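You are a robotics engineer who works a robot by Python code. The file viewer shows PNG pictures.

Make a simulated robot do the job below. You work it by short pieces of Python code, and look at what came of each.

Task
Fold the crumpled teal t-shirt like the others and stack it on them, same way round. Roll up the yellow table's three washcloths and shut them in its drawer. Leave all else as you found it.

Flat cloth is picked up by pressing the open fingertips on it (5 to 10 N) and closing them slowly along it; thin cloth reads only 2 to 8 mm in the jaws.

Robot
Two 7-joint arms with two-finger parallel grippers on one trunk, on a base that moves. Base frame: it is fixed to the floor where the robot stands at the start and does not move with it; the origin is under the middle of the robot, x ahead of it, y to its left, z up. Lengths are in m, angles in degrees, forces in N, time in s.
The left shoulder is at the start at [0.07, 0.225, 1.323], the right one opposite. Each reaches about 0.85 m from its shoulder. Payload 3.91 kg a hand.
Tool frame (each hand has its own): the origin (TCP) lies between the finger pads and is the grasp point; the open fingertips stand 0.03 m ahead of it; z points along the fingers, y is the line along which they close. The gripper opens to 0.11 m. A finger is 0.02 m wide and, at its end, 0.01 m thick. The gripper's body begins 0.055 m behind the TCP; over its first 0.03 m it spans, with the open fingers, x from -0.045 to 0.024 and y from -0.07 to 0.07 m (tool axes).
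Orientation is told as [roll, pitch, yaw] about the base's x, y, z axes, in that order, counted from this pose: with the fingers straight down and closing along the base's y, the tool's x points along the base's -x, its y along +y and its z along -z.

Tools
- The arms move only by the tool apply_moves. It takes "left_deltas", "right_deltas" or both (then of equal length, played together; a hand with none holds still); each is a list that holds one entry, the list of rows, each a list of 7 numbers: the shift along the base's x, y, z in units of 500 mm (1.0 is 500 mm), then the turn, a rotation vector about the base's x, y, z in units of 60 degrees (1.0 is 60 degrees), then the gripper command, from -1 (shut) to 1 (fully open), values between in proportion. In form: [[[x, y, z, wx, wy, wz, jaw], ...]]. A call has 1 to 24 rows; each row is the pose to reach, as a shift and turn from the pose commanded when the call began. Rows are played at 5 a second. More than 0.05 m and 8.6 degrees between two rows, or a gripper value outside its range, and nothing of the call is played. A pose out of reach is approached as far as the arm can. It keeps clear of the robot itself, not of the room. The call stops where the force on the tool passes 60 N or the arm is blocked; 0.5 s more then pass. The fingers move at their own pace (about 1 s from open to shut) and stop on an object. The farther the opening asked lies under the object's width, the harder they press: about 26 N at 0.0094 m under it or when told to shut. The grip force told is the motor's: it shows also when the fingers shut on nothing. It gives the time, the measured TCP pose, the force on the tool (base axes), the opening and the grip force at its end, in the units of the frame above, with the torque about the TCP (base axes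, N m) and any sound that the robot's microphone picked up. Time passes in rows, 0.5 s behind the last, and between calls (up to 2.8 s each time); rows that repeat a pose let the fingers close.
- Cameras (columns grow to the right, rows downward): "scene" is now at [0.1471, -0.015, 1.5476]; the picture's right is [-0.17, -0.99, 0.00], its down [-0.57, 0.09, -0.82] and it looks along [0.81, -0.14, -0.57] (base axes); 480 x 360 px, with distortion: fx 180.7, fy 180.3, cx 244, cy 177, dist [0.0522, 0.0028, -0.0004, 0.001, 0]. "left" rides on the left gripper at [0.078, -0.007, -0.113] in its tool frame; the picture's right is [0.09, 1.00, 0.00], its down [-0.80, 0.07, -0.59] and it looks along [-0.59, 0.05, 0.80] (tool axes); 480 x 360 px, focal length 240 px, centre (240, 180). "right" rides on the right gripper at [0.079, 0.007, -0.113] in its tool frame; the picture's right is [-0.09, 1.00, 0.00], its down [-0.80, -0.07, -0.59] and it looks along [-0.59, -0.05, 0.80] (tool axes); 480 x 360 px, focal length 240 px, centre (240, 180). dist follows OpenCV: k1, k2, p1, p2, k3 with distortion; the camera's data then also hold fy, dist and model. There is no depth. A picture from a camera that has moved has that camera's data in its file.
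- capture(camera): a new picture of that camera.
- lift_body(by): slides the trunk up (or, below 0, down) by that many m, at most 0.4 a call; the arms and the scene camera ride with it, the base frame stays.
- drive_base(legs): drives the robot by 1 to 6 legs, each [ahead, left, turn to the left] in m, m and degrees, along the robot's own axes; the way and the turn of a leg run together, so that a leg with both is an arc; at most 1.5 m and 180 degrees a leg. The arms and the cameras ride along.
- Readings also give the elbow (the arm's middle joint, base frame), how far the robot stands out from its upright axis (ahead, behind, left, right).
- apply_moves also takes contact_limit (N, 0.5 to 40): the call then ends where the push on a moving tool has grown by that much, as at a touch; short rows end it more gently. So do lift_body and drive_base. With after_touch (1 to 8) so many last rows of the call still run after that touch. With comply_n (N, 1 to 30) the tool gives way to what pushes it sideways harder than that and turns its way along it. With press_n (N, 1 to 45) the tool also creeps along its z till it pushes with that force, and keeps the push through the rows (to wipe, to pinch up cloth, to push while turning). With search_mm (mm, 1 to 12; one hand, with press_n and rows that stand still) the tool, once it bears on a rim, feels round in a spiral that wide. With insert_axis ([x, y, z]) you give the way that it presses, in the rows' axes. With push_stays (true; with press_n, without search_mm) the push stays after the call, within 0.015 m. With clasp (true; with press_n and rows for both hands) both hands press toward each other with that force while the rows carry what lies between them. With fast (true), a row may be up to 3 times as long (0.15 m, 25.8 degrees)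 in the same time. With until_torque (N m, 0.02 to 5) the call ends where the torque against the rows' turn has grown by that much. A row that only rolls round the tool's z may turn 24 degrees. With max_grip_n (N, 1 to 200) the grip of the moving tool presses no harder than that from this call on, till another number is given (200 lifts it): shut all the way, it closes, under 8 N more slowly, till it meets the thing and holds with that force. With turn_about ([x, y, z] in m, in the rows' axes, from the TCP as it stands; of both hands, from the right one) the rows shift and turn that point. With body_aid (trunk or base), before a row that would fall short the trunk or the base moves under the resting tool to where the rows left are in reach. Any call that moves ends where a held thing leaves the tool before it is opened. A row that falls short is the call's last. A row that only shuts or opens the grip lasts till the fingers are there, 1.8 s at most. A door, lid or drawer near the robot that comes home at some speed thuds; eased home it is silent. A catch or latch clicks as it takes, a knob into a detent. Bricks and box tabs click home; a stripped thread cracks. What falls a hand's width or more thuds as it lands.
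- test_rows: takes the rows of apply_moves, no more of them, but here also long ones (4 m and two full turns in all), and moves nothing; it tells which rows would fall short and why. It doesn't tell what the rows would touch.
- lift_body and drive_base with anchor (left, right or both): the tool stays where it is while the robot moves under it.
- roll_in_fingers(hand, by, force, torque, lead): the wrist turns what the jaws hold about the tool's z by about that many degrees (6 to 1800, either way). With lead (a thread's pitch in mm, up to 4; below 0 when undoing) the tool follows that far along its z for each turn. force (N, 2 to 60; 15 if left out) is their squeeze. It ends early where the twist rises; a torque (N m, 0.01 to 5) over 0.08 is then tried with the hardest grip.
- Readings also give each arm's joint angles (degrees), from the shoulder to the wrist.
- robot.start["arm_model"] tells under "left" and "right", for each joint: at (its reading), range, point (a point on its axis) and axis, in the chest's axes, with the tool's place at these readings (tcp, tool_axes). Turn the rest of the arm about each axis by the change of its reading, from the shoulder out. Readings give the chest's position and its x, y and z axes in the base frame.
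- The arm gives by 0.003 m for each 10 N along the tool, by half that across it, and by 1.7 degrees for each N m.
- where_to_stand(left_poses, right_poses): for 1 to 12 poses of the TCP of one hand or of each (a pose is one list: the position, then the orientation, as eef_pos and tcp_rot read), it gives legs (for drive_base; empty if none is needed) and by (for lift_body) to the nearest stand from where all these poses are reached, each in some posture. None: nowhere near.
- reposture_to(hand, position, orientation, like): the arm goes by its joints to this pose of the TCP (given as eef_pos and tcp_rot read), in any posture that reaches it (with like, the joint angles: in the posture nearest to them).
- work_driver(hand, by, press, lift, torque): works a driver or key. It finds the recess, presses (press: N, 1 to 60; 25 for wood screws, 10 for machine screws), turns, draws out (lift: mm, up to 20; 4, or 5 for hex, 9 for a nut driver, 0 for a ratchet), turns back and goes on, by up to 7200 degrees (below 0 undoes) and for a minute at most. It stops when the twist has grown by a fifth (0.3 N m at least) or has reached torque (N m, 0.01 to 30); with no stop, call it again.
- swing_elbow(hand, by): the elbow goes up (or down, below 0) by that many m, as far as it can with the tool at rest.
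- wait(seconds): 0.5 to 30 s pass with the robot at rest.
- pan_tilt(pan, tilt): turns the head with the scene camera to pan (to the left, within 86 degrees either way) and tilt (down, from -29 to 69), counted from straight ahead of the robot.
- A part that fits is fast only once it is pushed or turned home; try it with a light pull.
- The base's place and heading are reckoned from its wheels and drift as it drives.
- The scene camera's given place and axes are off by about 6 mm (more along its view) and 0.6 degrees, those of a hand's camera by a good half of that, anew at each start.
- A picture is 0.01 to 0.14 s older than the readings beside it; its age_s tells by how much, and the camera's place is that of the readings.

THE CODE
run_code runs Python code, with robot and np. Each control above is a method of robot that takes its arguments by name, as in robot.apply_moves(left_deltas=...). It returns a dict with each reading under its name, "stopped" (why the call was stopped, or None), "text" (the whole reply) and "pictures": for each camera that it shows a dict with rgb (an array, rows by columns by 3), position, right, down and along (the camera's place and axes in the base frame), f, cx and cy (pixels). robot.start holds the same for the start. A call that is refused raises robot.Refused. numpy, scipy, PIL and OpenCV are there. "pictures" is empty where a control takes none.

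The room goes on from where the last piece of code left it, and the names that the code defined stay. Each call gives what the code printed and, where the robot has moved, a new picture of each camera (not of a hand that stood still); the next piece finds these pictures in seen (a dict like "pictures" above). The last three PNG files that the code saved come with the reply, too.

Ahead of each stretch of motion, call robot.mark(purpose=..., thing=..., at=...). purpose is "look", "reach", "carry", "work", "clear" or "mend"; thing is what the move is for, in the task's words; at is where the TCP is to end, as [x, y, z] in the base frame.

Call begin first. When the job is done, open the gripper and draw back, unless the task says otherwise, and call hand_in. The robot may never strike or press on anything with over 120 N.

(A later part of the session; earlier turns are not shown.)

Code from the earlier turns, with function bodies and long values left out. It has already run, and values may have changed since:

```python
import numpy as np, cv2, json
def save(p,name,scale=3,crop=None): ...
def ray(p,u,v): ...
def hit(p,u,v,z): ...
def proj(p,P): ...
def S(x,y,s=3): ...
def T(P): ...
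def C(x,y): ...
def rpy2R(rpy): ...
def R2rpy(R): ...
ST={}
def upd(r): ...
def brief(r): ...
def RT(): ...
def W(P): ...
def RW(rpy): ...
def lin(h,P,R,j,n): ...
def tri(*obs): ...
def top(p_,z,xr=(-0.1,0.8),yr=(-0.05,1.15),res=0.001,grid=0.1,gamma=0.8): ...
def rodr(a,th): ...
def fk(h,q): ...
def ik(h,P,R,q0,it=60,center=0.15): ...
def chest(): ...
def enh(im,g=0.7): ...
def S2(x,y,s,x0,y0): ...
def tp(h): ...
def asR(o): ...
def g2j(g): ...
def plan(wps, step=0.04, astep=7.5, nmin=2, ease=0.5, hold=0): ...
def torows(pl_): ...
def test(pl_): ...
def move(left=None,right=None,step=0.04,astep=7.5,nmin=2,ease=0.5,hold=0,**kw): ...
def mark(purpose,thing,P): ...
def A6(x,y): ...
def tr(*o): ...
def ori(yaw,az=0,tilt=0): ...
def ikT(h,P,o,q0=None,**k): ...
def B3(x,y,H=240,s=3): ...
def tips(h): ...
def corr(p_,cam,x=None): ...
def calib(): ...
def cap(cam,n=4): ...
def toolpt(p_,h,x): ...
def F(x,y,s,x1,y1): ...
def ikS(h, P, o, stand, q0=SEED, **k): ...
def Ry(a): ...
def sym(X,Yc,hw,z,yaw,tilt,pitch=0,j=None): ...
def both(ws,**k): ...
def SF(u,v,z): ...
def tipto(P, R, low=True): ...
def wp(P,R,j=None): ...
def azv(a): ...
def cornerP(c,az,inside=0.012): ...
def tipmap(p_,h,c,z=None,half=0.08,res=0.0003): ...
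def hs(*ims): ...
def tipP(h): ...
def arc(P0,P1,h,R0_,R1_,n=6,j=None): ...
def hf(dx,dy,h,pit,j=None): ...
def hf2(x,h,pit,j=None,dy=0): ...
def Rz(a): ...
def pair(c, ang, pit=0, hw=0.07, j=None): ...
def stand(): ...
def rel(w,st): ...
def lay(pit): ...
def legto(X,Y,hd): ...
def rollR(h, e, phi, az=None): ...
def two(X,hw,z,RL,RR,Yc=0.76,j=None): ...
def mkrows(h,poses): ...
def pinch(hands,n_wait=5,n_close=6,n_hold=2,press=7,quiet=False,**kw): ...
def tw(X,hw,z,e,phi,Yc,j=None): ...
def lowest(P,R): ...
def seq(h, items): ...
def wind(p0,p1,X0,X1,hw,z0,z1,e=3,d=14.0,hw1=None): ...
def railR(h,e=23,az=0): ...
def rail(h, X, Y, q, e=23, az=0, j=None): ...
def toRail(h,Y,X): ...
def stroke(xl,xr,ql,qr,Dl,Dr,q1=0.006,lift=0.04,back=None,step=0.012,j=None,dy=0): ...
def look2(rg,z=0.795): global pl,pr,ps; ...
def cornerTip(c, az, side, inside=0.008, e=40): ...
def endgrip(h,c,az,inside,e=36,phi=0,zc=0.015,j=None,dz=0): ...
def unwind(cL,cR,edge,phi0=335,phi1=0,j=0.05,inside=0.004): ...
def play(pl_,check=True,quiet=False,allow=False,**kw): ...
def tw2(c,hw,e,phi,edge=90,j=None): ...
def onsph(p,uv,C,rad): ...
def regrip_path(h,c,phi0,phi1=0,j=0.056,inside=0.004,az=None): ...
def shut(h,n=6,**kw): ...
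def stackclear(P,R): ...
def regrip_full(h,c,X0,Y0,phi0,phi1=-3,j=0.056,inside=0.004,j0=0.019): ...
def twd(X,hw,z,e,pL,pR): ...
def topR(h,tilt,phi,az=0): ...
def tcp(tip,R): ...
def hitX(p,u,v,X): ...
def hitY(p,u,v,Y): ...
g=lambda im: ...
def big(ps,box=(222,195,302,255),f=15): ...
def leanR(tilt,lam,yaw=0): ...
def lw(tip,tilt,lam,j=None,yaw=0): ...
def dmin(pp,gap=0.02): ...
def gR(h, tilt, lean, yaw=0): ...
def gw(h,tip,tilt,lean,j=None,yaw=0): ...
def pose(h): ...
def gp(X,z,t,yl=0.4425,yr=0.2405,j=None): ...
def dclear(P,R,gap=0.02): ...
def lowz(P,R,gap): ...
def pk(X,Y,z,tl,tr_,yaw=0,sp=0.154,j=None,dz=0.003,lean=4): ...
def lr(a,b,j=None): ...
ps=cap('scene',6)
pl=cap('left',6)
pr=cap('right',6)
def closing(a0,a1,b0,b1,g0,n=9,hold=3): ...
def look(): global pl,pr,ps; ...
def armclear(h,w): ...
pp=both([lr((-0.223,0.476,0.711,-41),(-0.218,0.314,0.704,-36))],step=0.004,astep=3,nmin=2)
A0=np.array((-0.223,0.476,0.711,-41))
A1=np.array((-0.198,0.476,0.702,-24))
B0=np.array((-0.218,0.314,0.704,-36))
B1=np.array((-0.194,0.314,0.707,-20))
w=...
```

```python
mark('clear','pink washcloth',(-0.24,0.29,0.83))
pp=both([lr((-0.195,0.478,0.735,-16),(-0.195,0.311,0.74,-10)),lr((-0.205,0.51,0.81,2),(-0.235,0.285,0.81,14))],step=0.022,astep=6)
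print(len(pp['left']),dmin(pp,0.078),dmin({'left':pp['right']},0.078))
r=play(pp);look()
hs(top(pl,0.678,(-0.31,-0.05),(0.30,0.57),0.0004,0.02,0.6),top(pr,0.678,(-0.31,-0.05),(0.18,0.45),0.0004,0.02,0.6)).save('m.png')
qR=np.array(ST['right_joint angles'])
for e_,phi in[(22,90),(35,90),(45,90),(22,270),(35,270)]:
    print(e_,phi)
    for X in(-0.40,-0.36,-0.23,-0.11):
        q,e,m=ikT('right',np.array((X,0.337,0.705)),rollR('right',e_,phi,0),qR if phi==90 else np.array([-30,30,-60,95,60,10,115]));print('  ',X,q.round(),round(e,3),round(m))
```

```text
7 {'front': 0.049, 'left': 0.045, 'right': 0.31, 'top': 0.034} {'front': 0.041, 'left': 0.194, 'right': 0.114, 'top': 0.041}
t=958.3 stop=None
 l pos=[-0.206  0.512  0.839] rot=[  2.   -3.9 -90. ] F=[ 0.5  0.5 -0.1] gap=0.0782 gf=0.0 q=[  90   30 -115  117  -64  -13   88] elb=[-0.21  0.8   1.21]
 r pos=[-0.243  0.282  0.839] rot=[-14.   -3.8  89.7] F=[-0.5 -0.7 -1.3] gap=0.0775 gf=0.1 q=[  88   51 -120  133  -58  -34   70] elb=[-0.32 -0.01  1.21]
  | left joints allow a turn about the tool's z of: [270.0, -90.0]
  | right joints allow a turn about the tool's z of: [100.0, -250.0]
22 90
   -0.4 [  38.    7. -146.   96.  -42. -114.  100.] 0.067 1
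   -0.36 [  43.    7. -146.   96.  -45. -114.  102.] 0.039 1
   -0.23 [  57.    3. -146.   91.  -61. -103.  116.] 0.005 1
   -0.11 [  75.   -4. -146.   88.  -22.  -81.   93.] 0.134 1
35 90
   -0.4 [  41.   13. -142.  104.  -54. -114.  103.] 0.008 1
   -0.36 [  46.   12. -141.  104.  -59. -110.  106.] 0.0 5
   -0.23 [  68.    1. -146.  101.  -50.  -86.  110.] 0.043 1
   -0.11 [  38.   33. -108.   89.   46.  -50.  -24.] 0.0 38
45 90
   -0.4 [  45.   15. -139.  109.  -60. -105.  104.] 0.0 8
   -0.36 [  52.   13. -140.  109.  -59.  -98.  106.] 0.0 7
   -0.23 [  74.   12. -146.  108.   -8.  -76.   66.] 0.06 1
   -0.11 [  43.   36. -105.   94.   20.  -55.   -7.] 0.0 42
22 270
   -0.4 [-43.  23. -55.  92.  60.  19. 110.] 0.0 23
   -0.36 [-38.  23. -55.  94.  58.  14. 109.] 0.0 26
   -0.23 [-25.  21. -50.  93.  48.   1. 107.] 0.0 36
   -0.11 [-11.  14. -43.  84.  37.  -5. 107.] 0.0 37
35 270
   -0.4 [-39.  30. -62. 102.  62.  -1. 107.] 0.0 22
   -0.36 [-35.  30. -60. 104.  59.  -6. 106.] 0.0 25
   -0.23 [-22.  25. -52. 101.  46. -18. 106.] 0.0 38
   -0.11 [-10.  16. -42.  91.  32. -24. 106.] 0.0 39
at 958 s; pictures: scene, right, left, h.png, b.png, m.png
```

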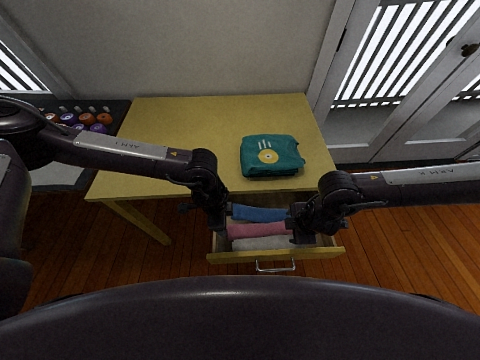

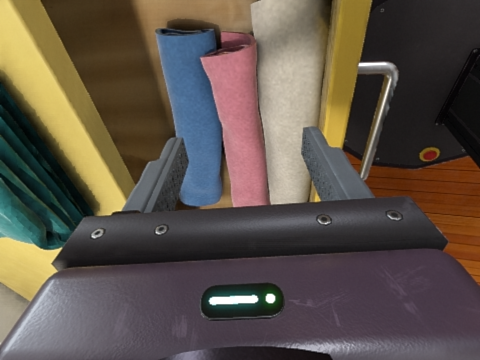

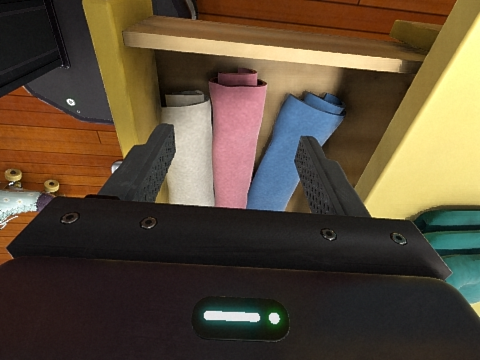

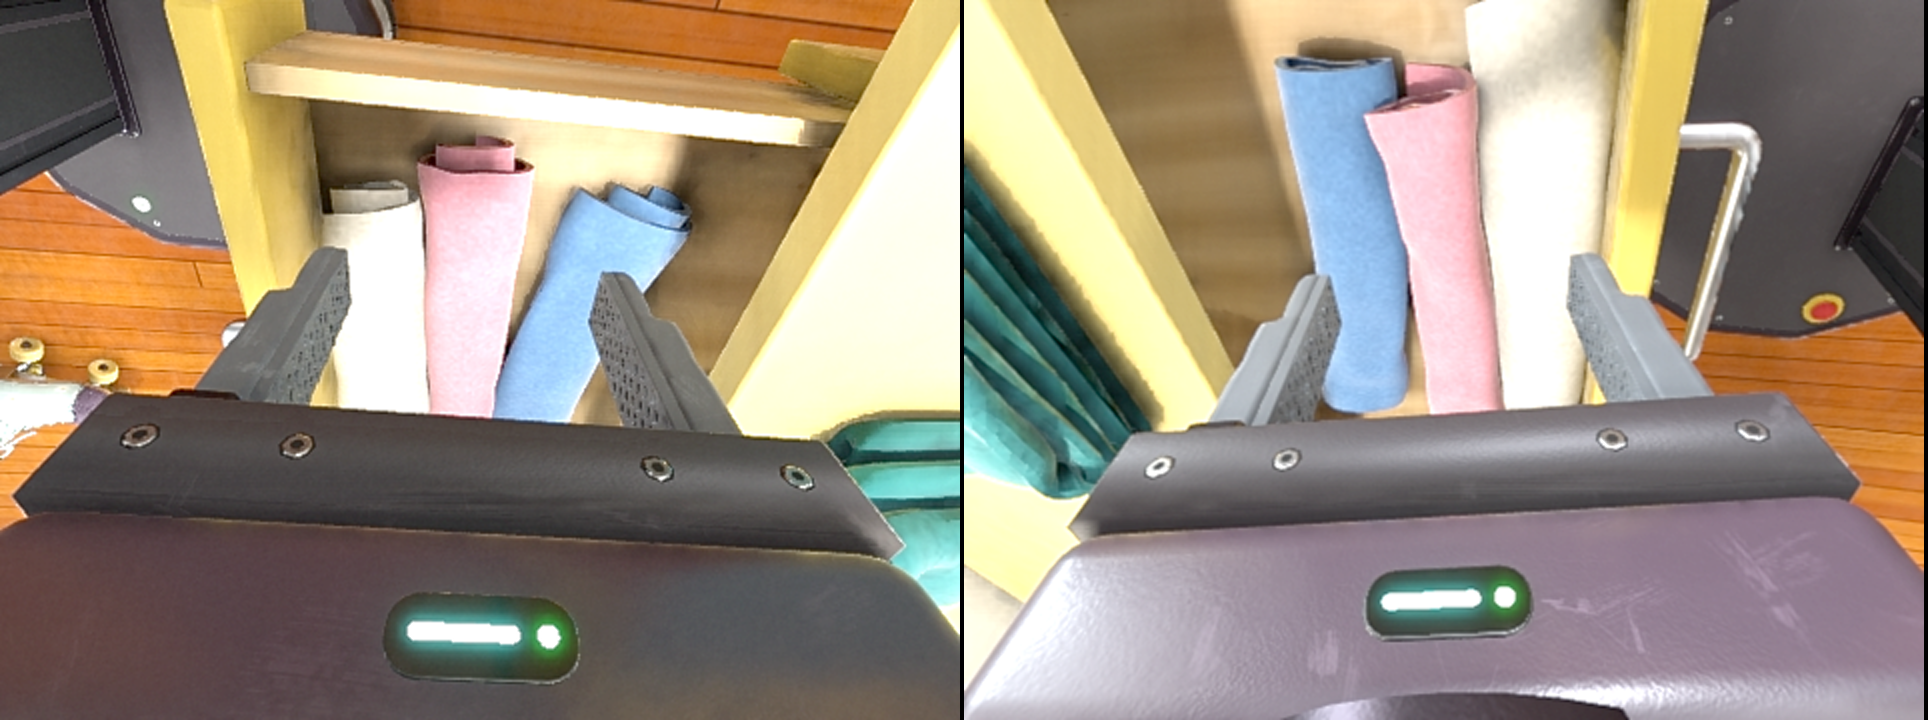

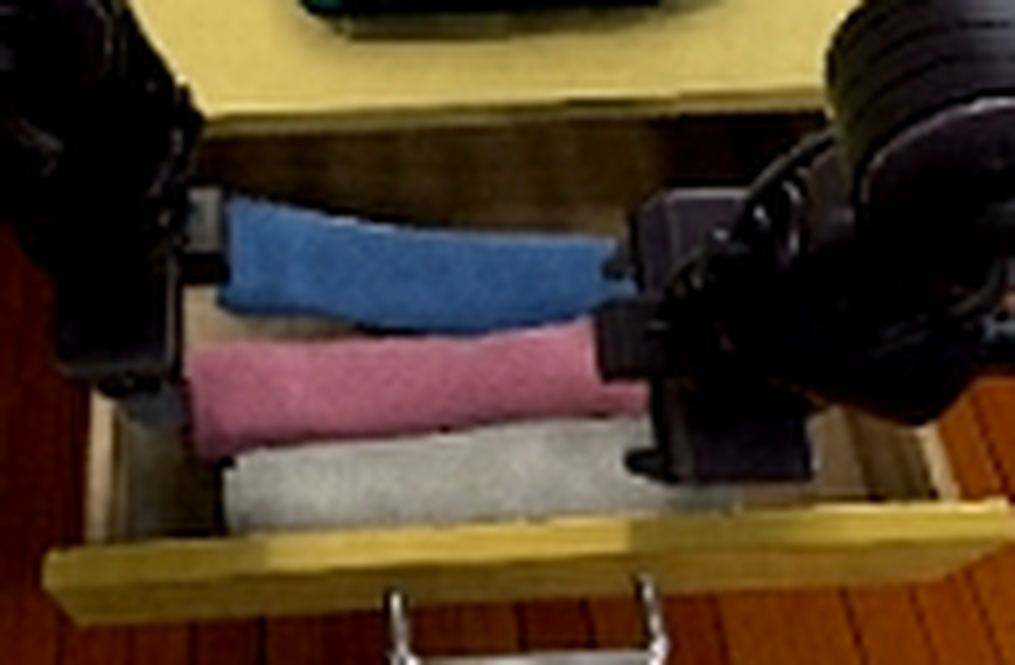

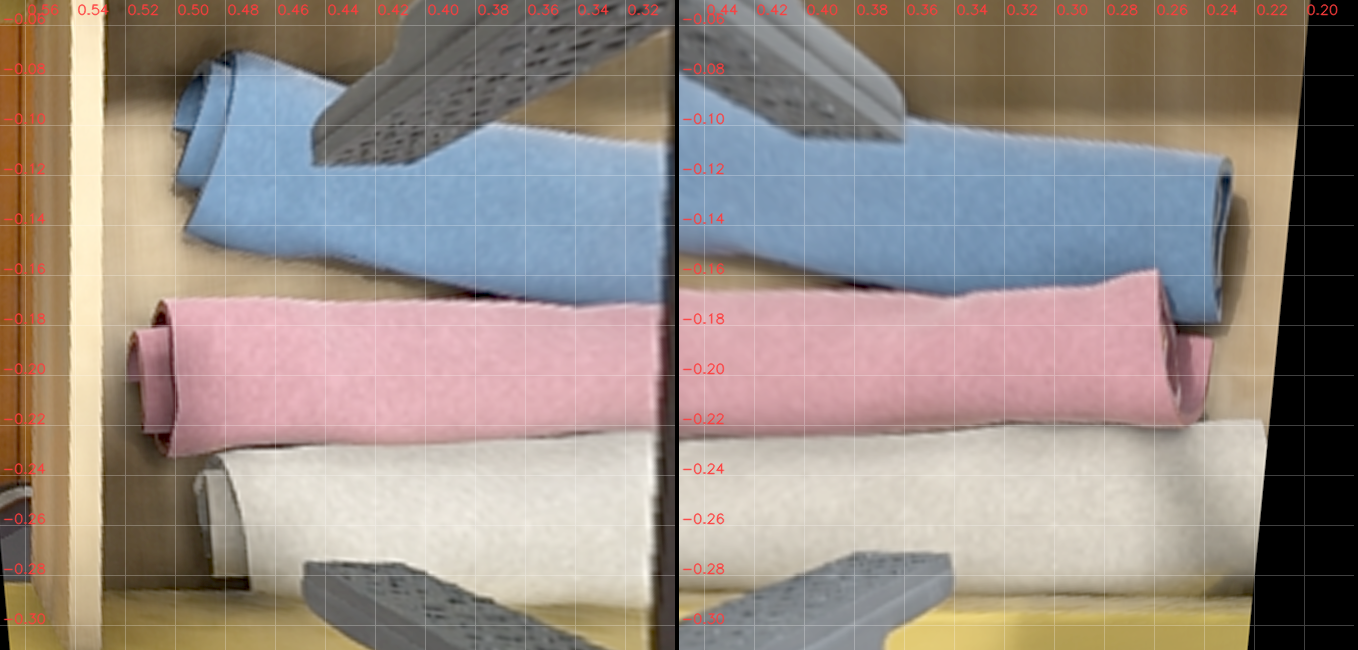

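```python
def track(h,ws,q0):
    q=q0;out=[]
    for w in ws:
        q,e,m=ikT(h,w[0],w[1],q);out.append((q.round().astype(int).tolist(),round(e,3),round(m)))
    return out
for tilt,lean,yaw,Y in[(42,10,0,0.23),(42,25,0,0.23),(42,25,0,0.337),(42,35,0,0.337),(45,10,25,0.337),(45,0,35,0.337),(45,15,20,0.23)]:
    ws=[gw('right',(-0.31,0.28,0.79),25,(lean+4)/2,yaw=yaw/2),gw('right',(-0.365,Y,0.72),tilt,lean,yaw=yaw)]+[gw('right',(X,Y,0.70),tilt,lean,yaw=yaw) for X in(-0.32,-0.26,-0.2,-0.14,-0.075)]
    o=track('right',ws,qR);print(tilt,lean,yaw,Y,o[1],o[4],o[-1],'min m',min(x[2] for x in o),'max e',max(x[1] for x in o))
print(np.round(T(hit(pr,(1748-964)/2,140/2,0.699)),3),np.round(T(hit(pr,(1695-964)/2,335/2,0.699)),3),np.round(T(hit(pr,(1680-964)/2,135/2,0.752)),3))
```

```text
42 10 0 0.23 ([-16, 69, -84, 123, 57, -21, -40], np.float64(0.0), 21) ([-1, 63, -66, 113, 23, -32, -23], np.float64(0.0), 31) ([12, 52, -56, 99, 0, -32, -16], np.float64(0.0), 45) min m 2 max e 0.0
42 25 0 0.23 ([-13, 75, -85, 119, 48, -8, -20], np.float64(0.0), 25) ([0, 67, -66, 110, 18, -15, -7], np.float64(0.0), 34) ([12, 55, -57, 95, -3, -15, -2], np.float64(0.0), 49) min m 2 max e 0.0
42 25 0 0.337 ([-16, 57, -84, 120, 51, -17, -36], np.float64(0.0), 24) ([-1, 51, -67, 111, 21, -27, -19], np.float64(0.0), 33) ([11, 41, -57, 96, 0, -27, -11], np.float64(0.0), 48) min m 2 max e 0.0
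42 35 0 0.337 ([-14, 61, -84, 118, 46, -8, -23], np.float64(0.0), 26) ([-1, 54, -67, 108, 18, -16, -9], np.float64(0.0), 36) ([12, 43, -58, 94, 0, -16, -2], np.float64(0.0), 50) min m 3 max e 0.0
45 10 25 0.337 ([-10, 64, -86, 122, 41, -17, -55], np.float64(0.0), 22) ([2, 55, -65, 111, 8, -23, -38], np.float64(0.0), 33) ([15, 43, -57, 95, -11, -21, -32], np.float64(0.0), 49) min m 2 max e 0.0
45 0 35 0.337 ([-9, 64, -87, 123, 40, -19, -69], np.float64(0.0), 21) ([3, 55, -65, 111, 7, -24, -51], np.float64(0.0), 33) ([16, 43, -57, 95, -12, -22, -45], np.float64(0.0), 49) min m 2 max e 0.0
45 15 20 0.23 ([-9, 80, -86, 120, 39, -3, -35], np.float64(0.0), 24) ([2, 70, -65, 108, 9, -8, -23], np.float64(0.0), 36) ([15, 56, -57, 92, -11, -7, -20], np.float64(0.0), 52) min m 2 max e 0.0
[-0.344  0.274  0.699] [-0.345  0.381  0.699] [-0.307  0.255  0.752]
at 958 s; pictures: none, as the robot has not moved
```

```python
wr=[gw('right',(-0.315,0.25,0.80),24,12,g2j(0.035)),gw('right',(-0.362,0.228,0.75),37,18,g2j(0.004)),gw('right',(-0.345,0.225,0.705),42,20,g2j(0.0))]
wl=[gw('left',(-0.215,0.57,0.845),5,5,g2j(0.09)),gw('left',(-0.225,0.65,0.87),8,8,g2j(0.10)),gw('left',(-0.23,0.71,0.875),10,10,1.0)]
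pp=plan({'left':wl,'right':wr},step=0.02,astep=4)
full=plan({'right':wr+[gw('right',(-0.07,0.225,0.703),42,20)]},step=0.03,astep=5)
print(len(pp['left']),test(pp),'|',test(full),dmin({'left':pp['right']},0.03),dclear(*gw('right',(-0.074,0.225,0.703),42,20)[:2],0.0),stackclear(*gw('right',(-0.074,0.225,0.703),42,20)[:2]))
```

```text
14 every row is in reach | every row is in reach {'front': 0.011, 'left': 0.26, 'right': 0.073, 'top': 0.158} {'front': 0.073, 'left': 0.283, 'right': 0.004, 'top': 0.02} 0.054
at 958 s; pictures: scene
```

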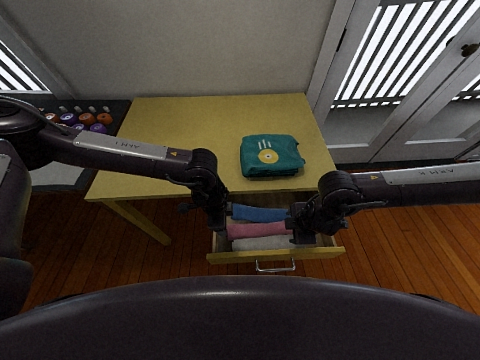

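```python
mark('reach',"yellow table's drawer",wr[-1][0])
r=play(pp)
ps=cap('scene',4);pr=cap('right',4)
save(ps,'s.png',3);print(tipP('right'))
```

```text
t=962.2 stop=None
 l pos=[-0.235  0.714  0.905] rot=[  9.8  -9.8 -89.8] F=[ 2.1  0.  -1.1] gap=0.1102 gf=0.1 q=[ 101   92 -117  139  -66  -13   47] elb=[-0.46  0.98  1.22]
 r pos=[-0.365  0.217  0.725] rot=[-42.  -19.7  90.1] F=[-0.3  0.2 -0.8] gap=0.0000 gf=20.4 q=[  21   70 -122  117   57  -17  -18] elb=[-0.49 -0.05  1.11]
  | left joints allow a turn about the tool's z of: [210.0, -120.0]
  | right joints allow a turn about the tool's z of: [190.0, -150.0]
[-0.345  0.225  0.704]
at 962 s; pictures: scene, right, left, s.png
```

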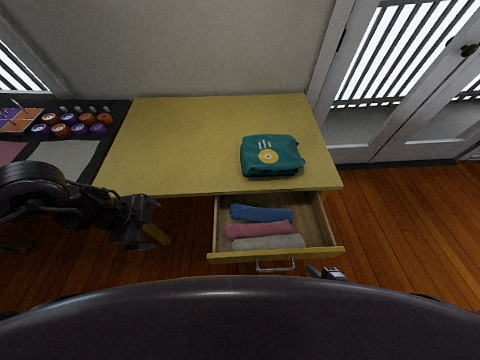

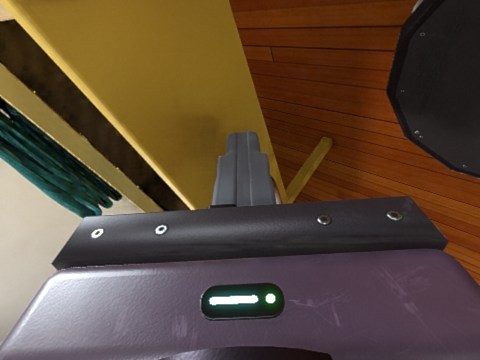

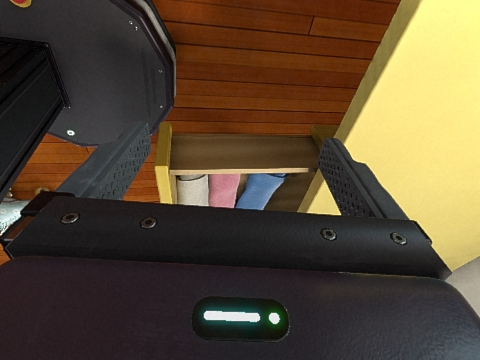

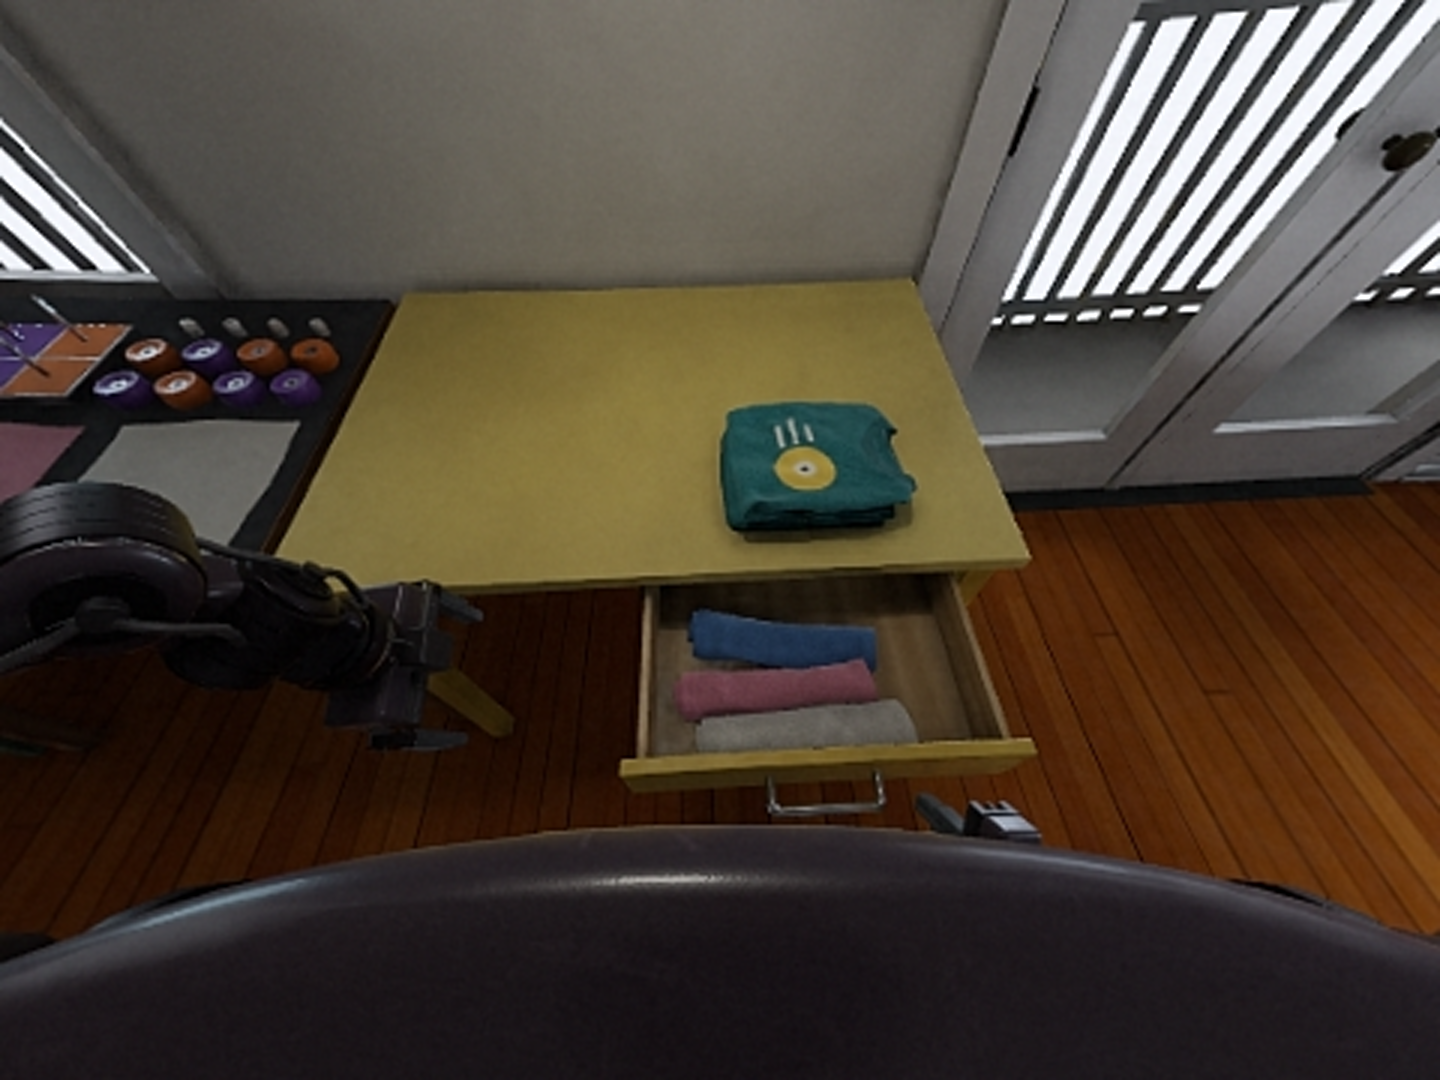

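```python
mark('work',"yellow table's drawer",gw('right',(-0.074,0.225,0.704),42,20)[0])
pp=plan({'right':[gw('right',(-0.090,0.225,0.704),42,20)]},step=0.016,ease=1.0);print(len(pp['right']))
r=play(pp)
if abs((RT().T@np.array(r['right_contact_force']))[0])<8:
    pp=plan({'right':[gw('right',(-0.062,0.225,0.704),42,20)]},step=0.0035,ease=0)
    r=play(pp,contact_limit=7)
print(tipP('right'))
ps=cap('scene',4);pr=cap('right',4);save(ps,'s.png',3)
```

```text
20
t=966.4 stop=None
 l pos=[-0.235  0.714  0.905] rot=[  9.8  -9.8 -89.9] F=[ 2.7  0.3 -0.3] gap=0.1102 gf=0.0 q=[ 101   92 -117  140  -65  -13   47] elb=[-0.46  0.98  1.22]
 r pos=[-0.112  0.217  0.724] rot=[-41.8 -19.7  90. ] F=[-6.1 -0.9  1.4] gap=0.0000 gf=20.2 q=[  46   61 -104  100   12  -22   11] elb=[-0.41 -0.03  1.11]
  | right joints allow a turn about the tool's z of: [240.0, -200.0]
t=969.0 stop=stopped in row 9 (right hand): the force on the tool changed by as much as was asked; the commanded pose now lies on the row's line, as far along as the tool got
 l pos=[-0.235  0.714  0.905] rot=[  9.8  -9.8 -89.9] F=[ 1.3 -0.   0.8] gap=0.1102 gf=0.0 q=[ 101   92 -117  140  -65  -13   47] elb=[-0.46  0.98  1.22]
 r pos=[-0.087  0.217  0.725] rot=[-41.4 -20.1  89.8] F=[-4.7 -1.3 -0.3] gap=0.0000 gf=20.3 q=[  48   59 -102   97    8  -21   13] elb=[-0.4  -0.02  1.1 ]
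  | right joints allow a turn about the tool's z of: [240.0, -200.0]
  | heard: thud
  | stopped in row 9 (right hand): the force on the tool changed by as much as was asked; the commanded pose now lies on the row's line, as far along as the tool got
[-0.067  0.225  0.704]
at 969 s; pictures: scene, right, s.png
```

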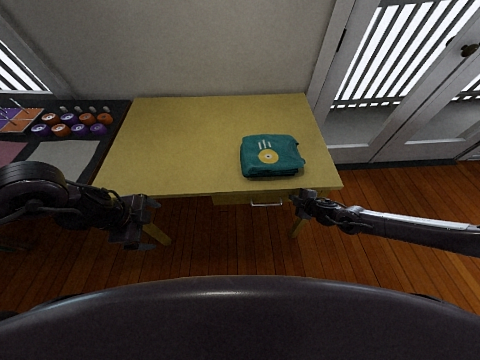

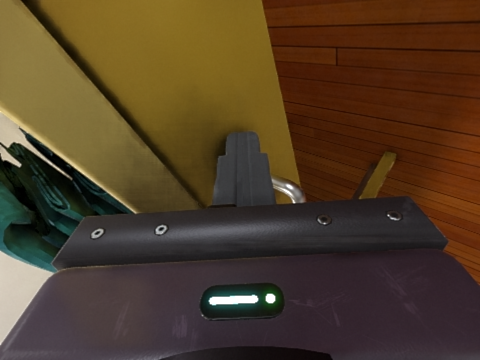

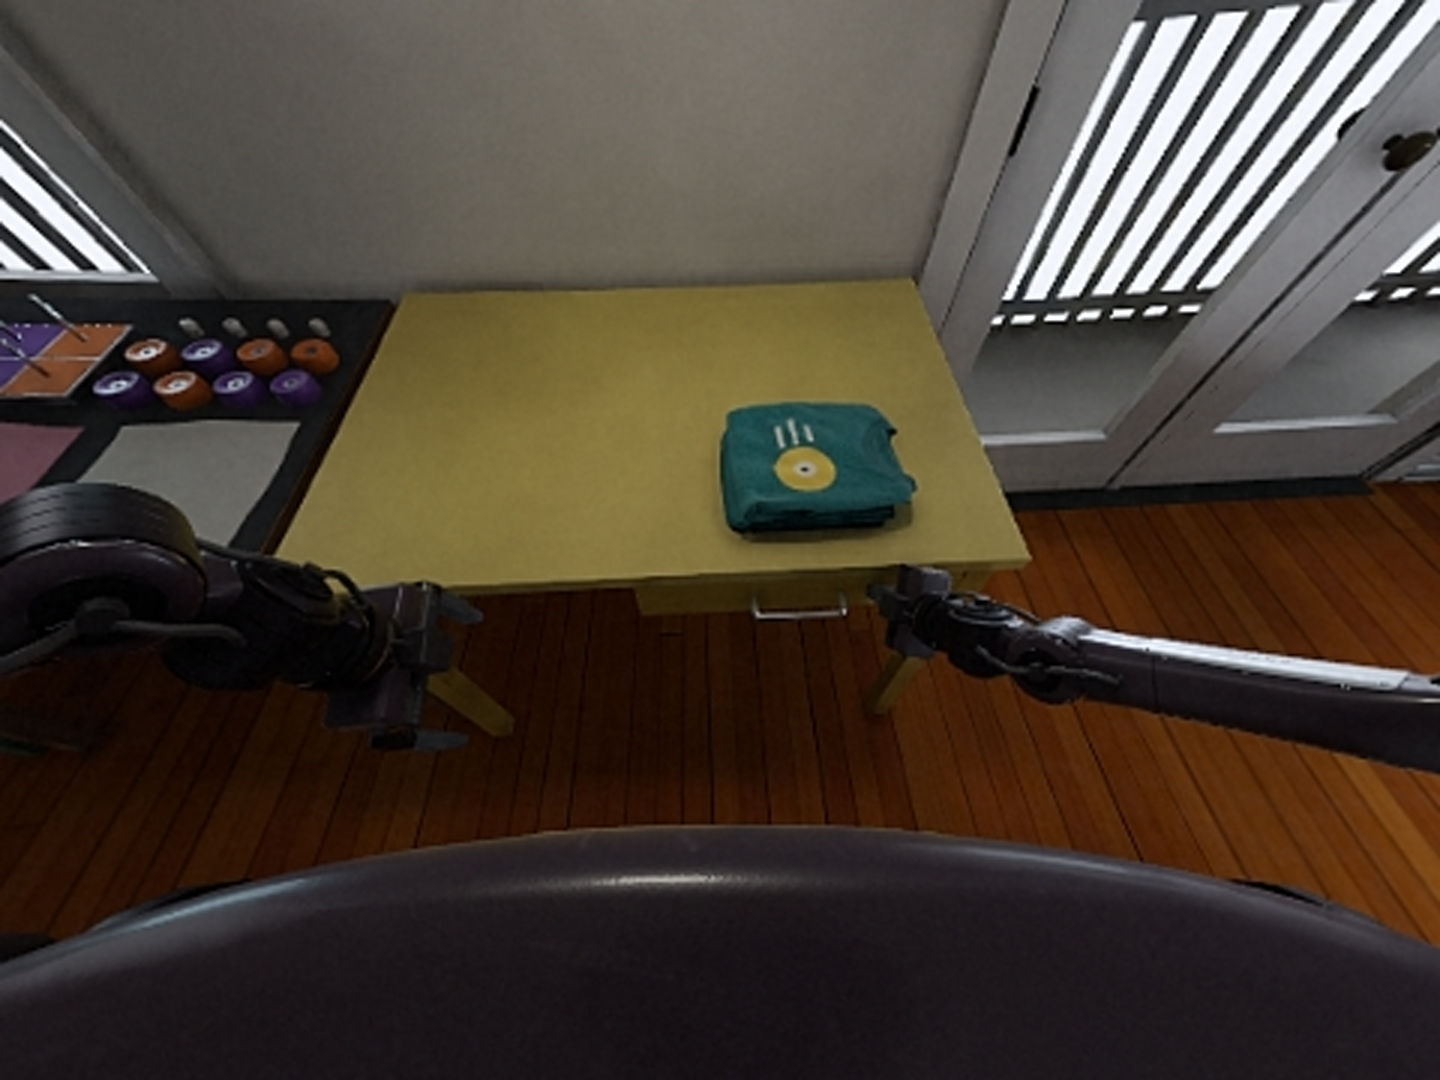

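```python
wr=[gw('right',(-0.13,0.215,0.73),40,18,g2j(0.02)),gw('right',(-0.21,0.18,0.81),28,12,1.0)]
mark('clear',"yellow table's drawer",wr[-1][0])
pp=plan({'right':wr},step=0.024,astep=5,hold=1)
r=play(pp,max_grip_n=200)
ps=cap('scene',6);pr=cap('right',4);pl=cap('left',4);save(ps,'s.png',3)
hs(top(ps,0.699,(-0.16,0.04),(0.05,0.62),0.0006,0.02,0.6),top(pr,0.699,(-0.16,0.04),(0.05,0.62),0.0006,0.02,0.6)).save('m.png')
hs(cv2.resize(g(pl['rgb']),None,fx=2,fy=2,interpolation=cv2.INTER_CUBIC),cv2.resize(g(pr['rgb']),None,fx=2,fy=2,interpolation=cv2.INTER_CUBIC)).save('h.png')
```

```text
t=971.2 stop=None
 l pos=[-0.234  0.714  0.905] rot=[  9.8  -9.8 -89.9] F=[ 2.6 -0.5 -0.4] gap=0.1102 gf=0.1 q=[ 101   92 -117  140  -65  -13   47] elb=[-0.46  0.98  1.22]
 r pos=[-0.224  0.174  0.836] rot=[-28.7 -12.3  90.5] F=[-0.8 -0.1 -0.7] gap=0.1098 gf=0.1 q=[ 53  91 -97 132 -19 -27  15] elb=[-0.51 -0.07  1.21]
  | right joints allow a turn about the tool's z of: [150.0, -180.0]
at 971 s; pictures: scene, right, s.png, m.png, h.png
```

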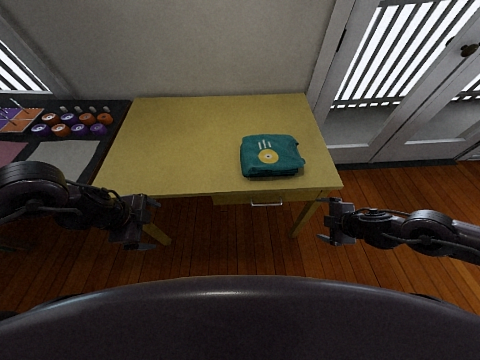

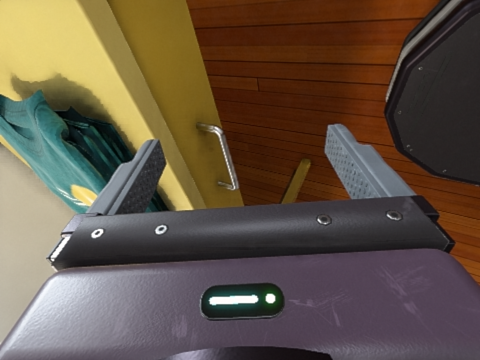

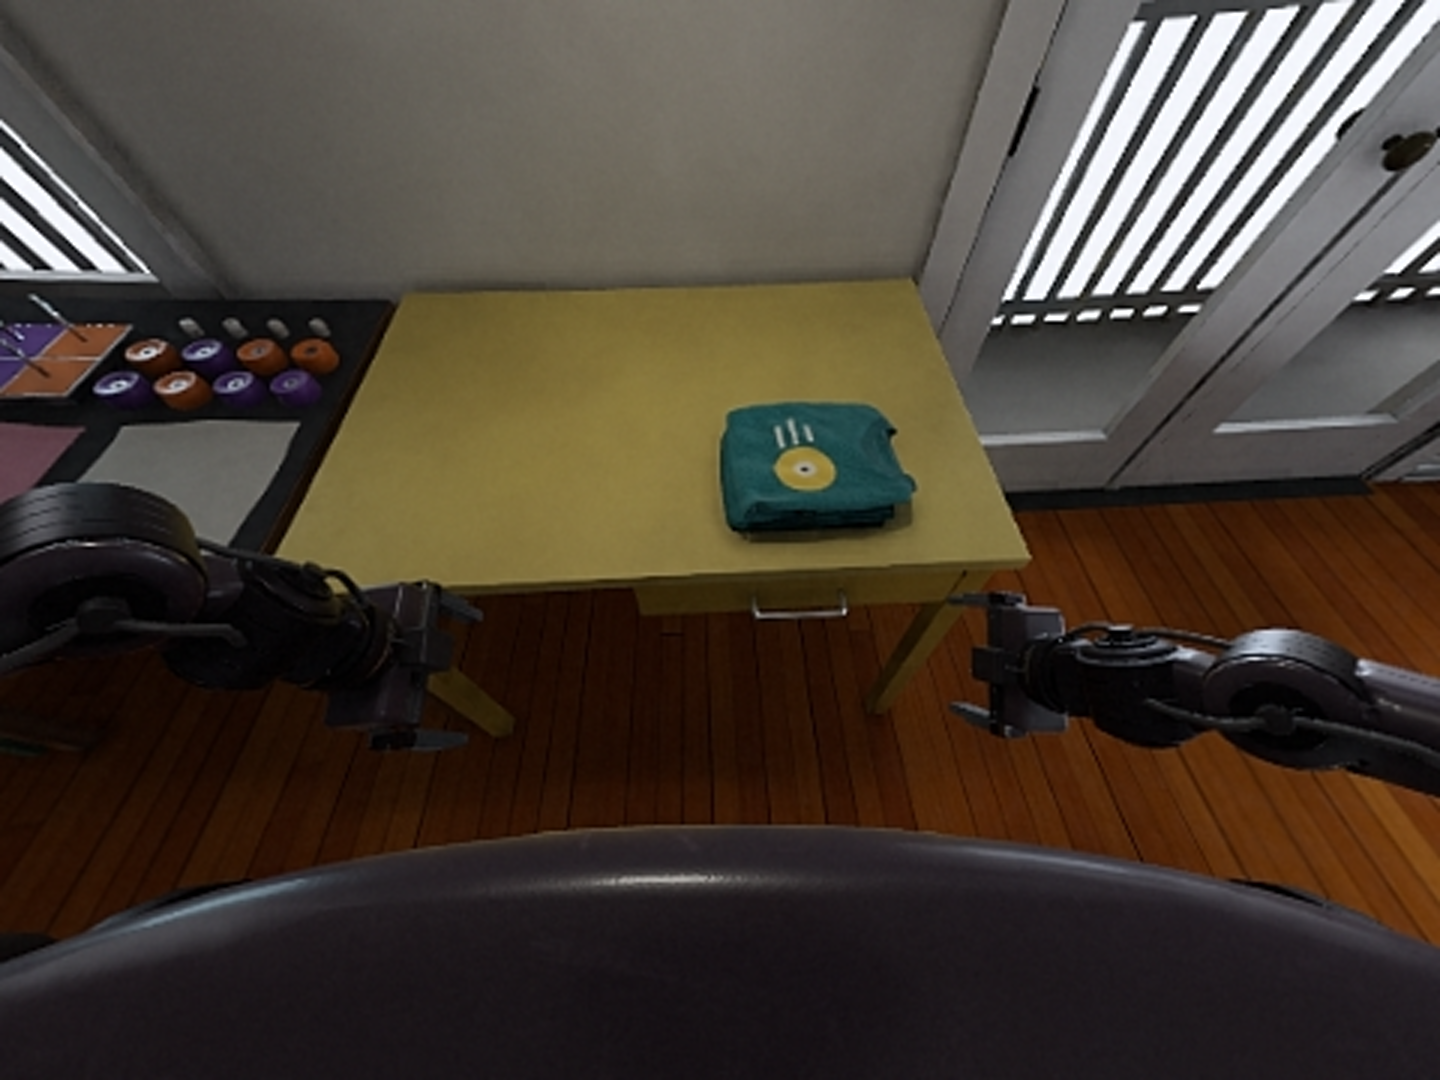

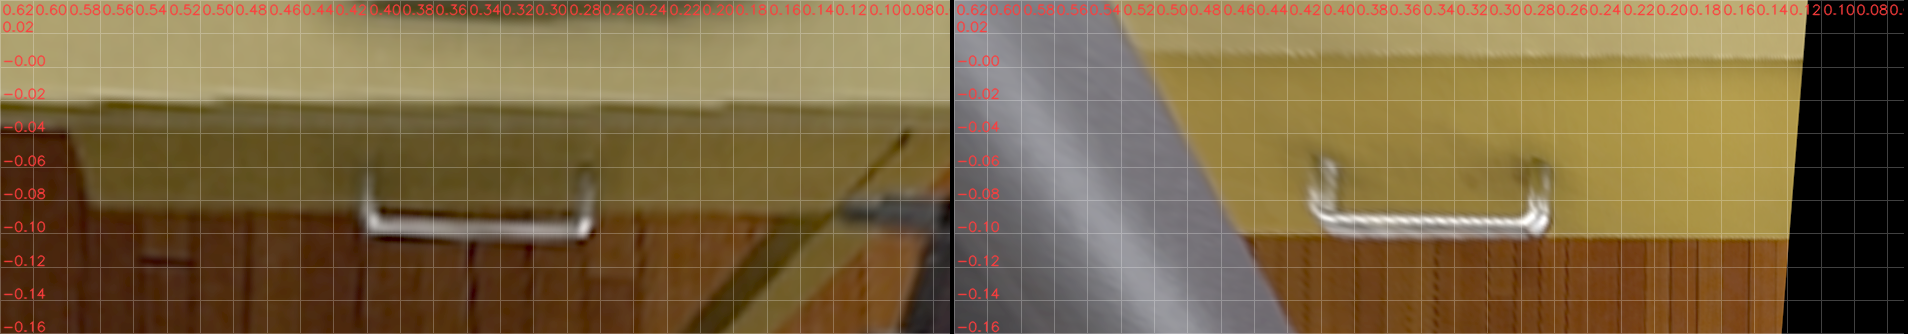

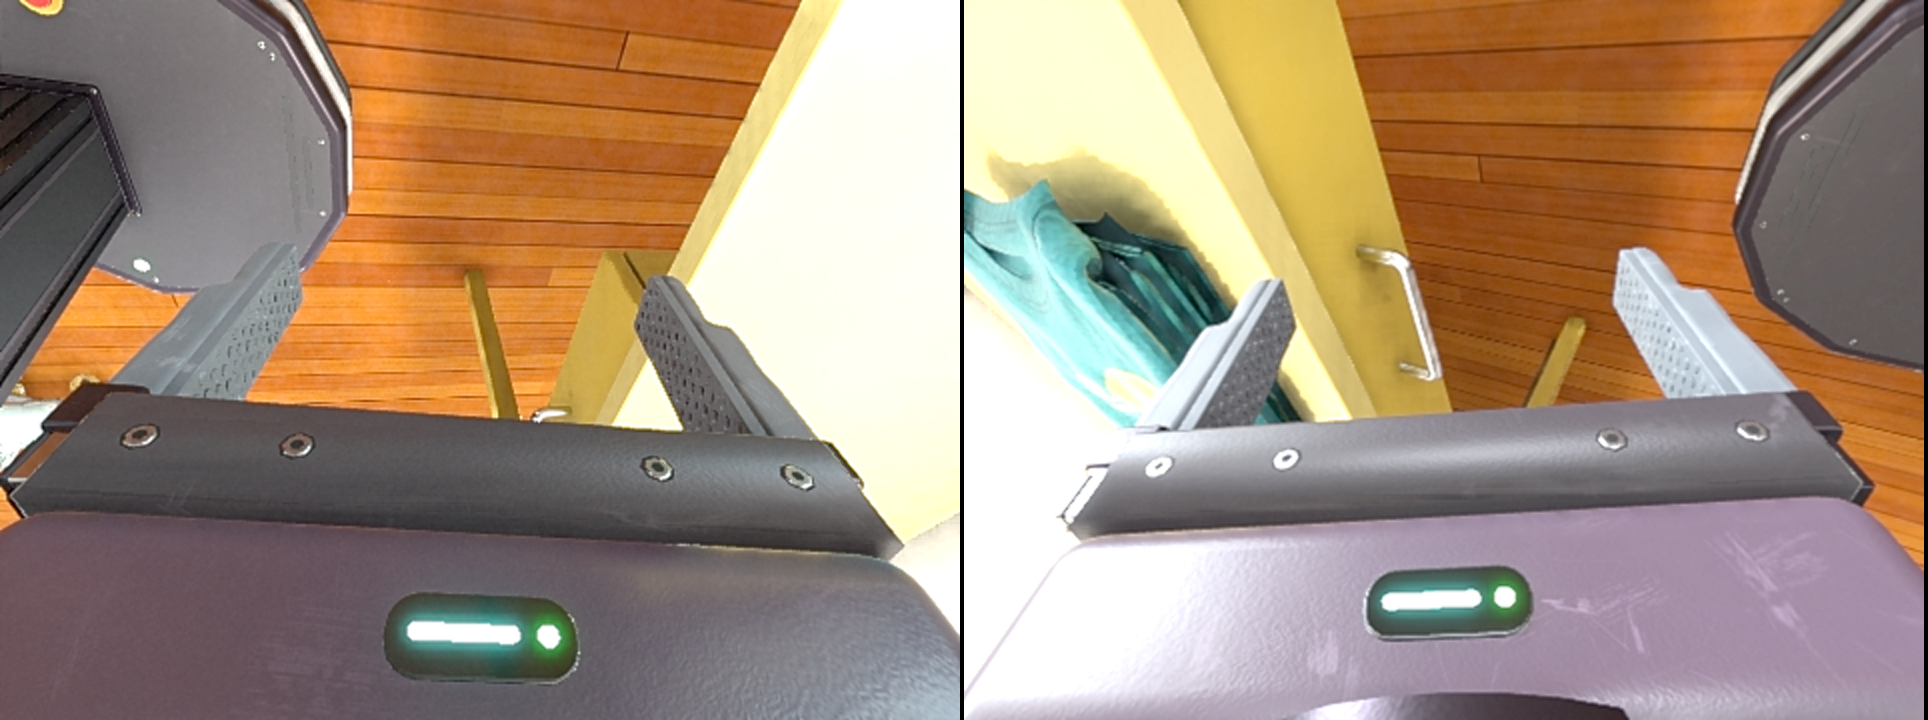

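```python
p0=robot.start['pictures']['scene']
try: p0c=corr(dict(p0),'scene')
except Exception as e: print(e);p0c=p0
hs(top(p0c,0.80,(-0.15,0.7),(-0.05,1.85),0.002,0.1,0.6),top(ps,0.80,(-0.15,0.7),(-0.05,1.85),0.002,0.1,0.6)).save('m.png')
hs(cv2.resize(g(p0['rgb']),None,fx=2,fy=2,interpolation=cv2.INTER_CUBIC),cv2.resize(g(ps['rgb']),None,fx=2,fy=2,interpolation=cv2.INTER_CUBIC)).save('s.png')
```

```text
at 971 s; pictures: m.png, s.png
```

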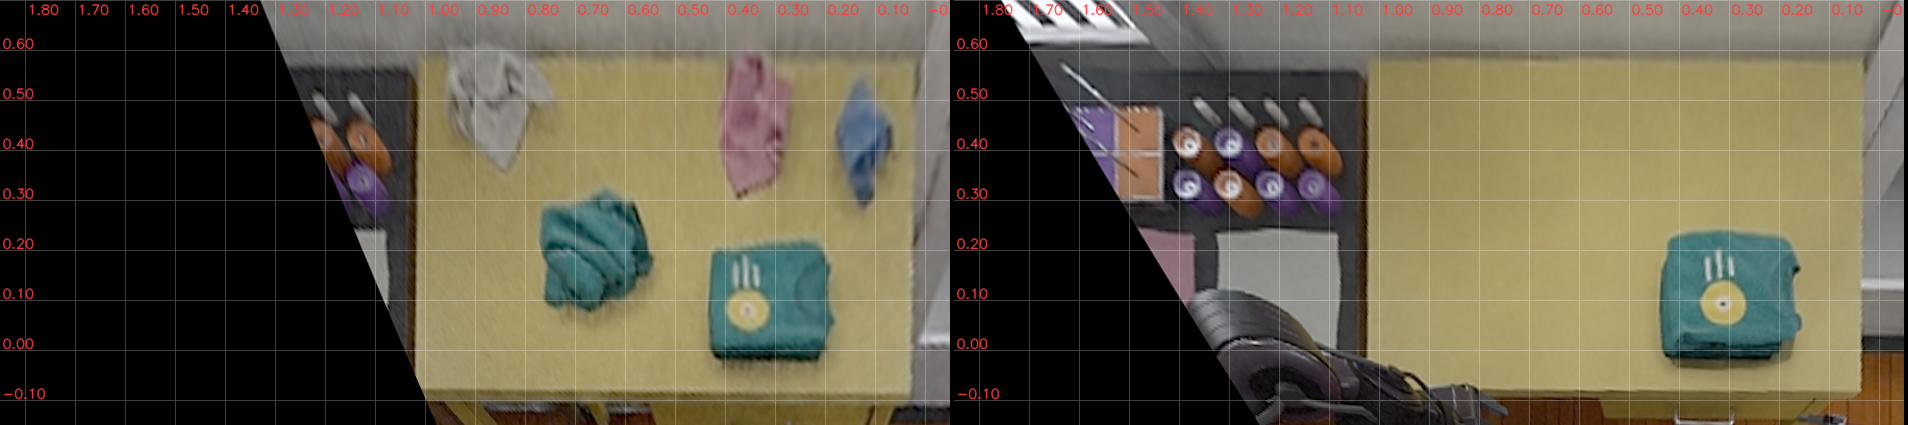

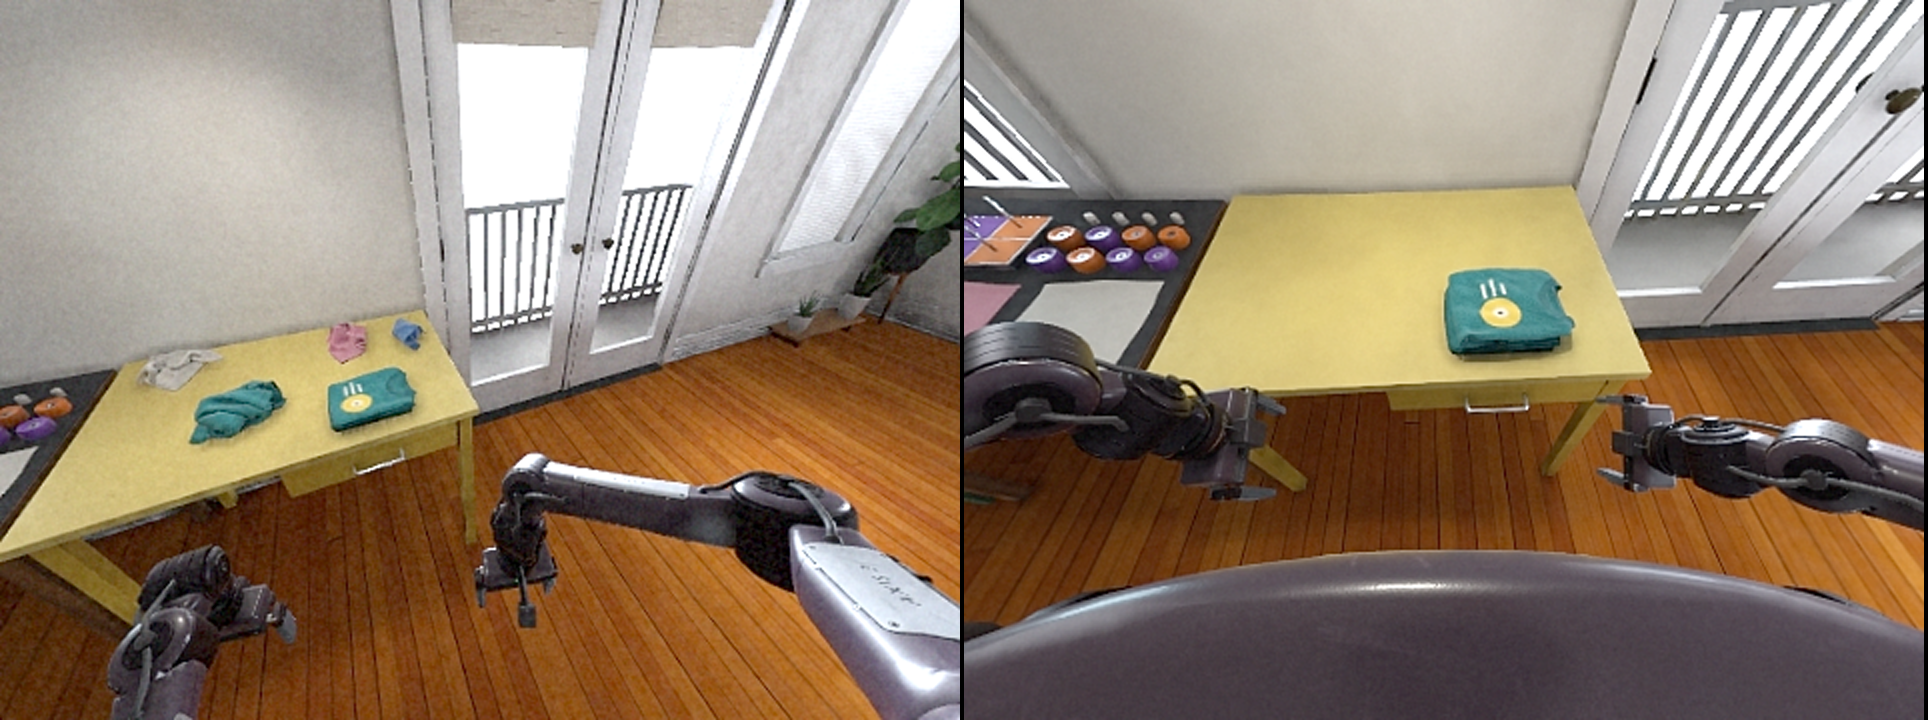

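Request:
hand_in()

```text
Handed in.
```

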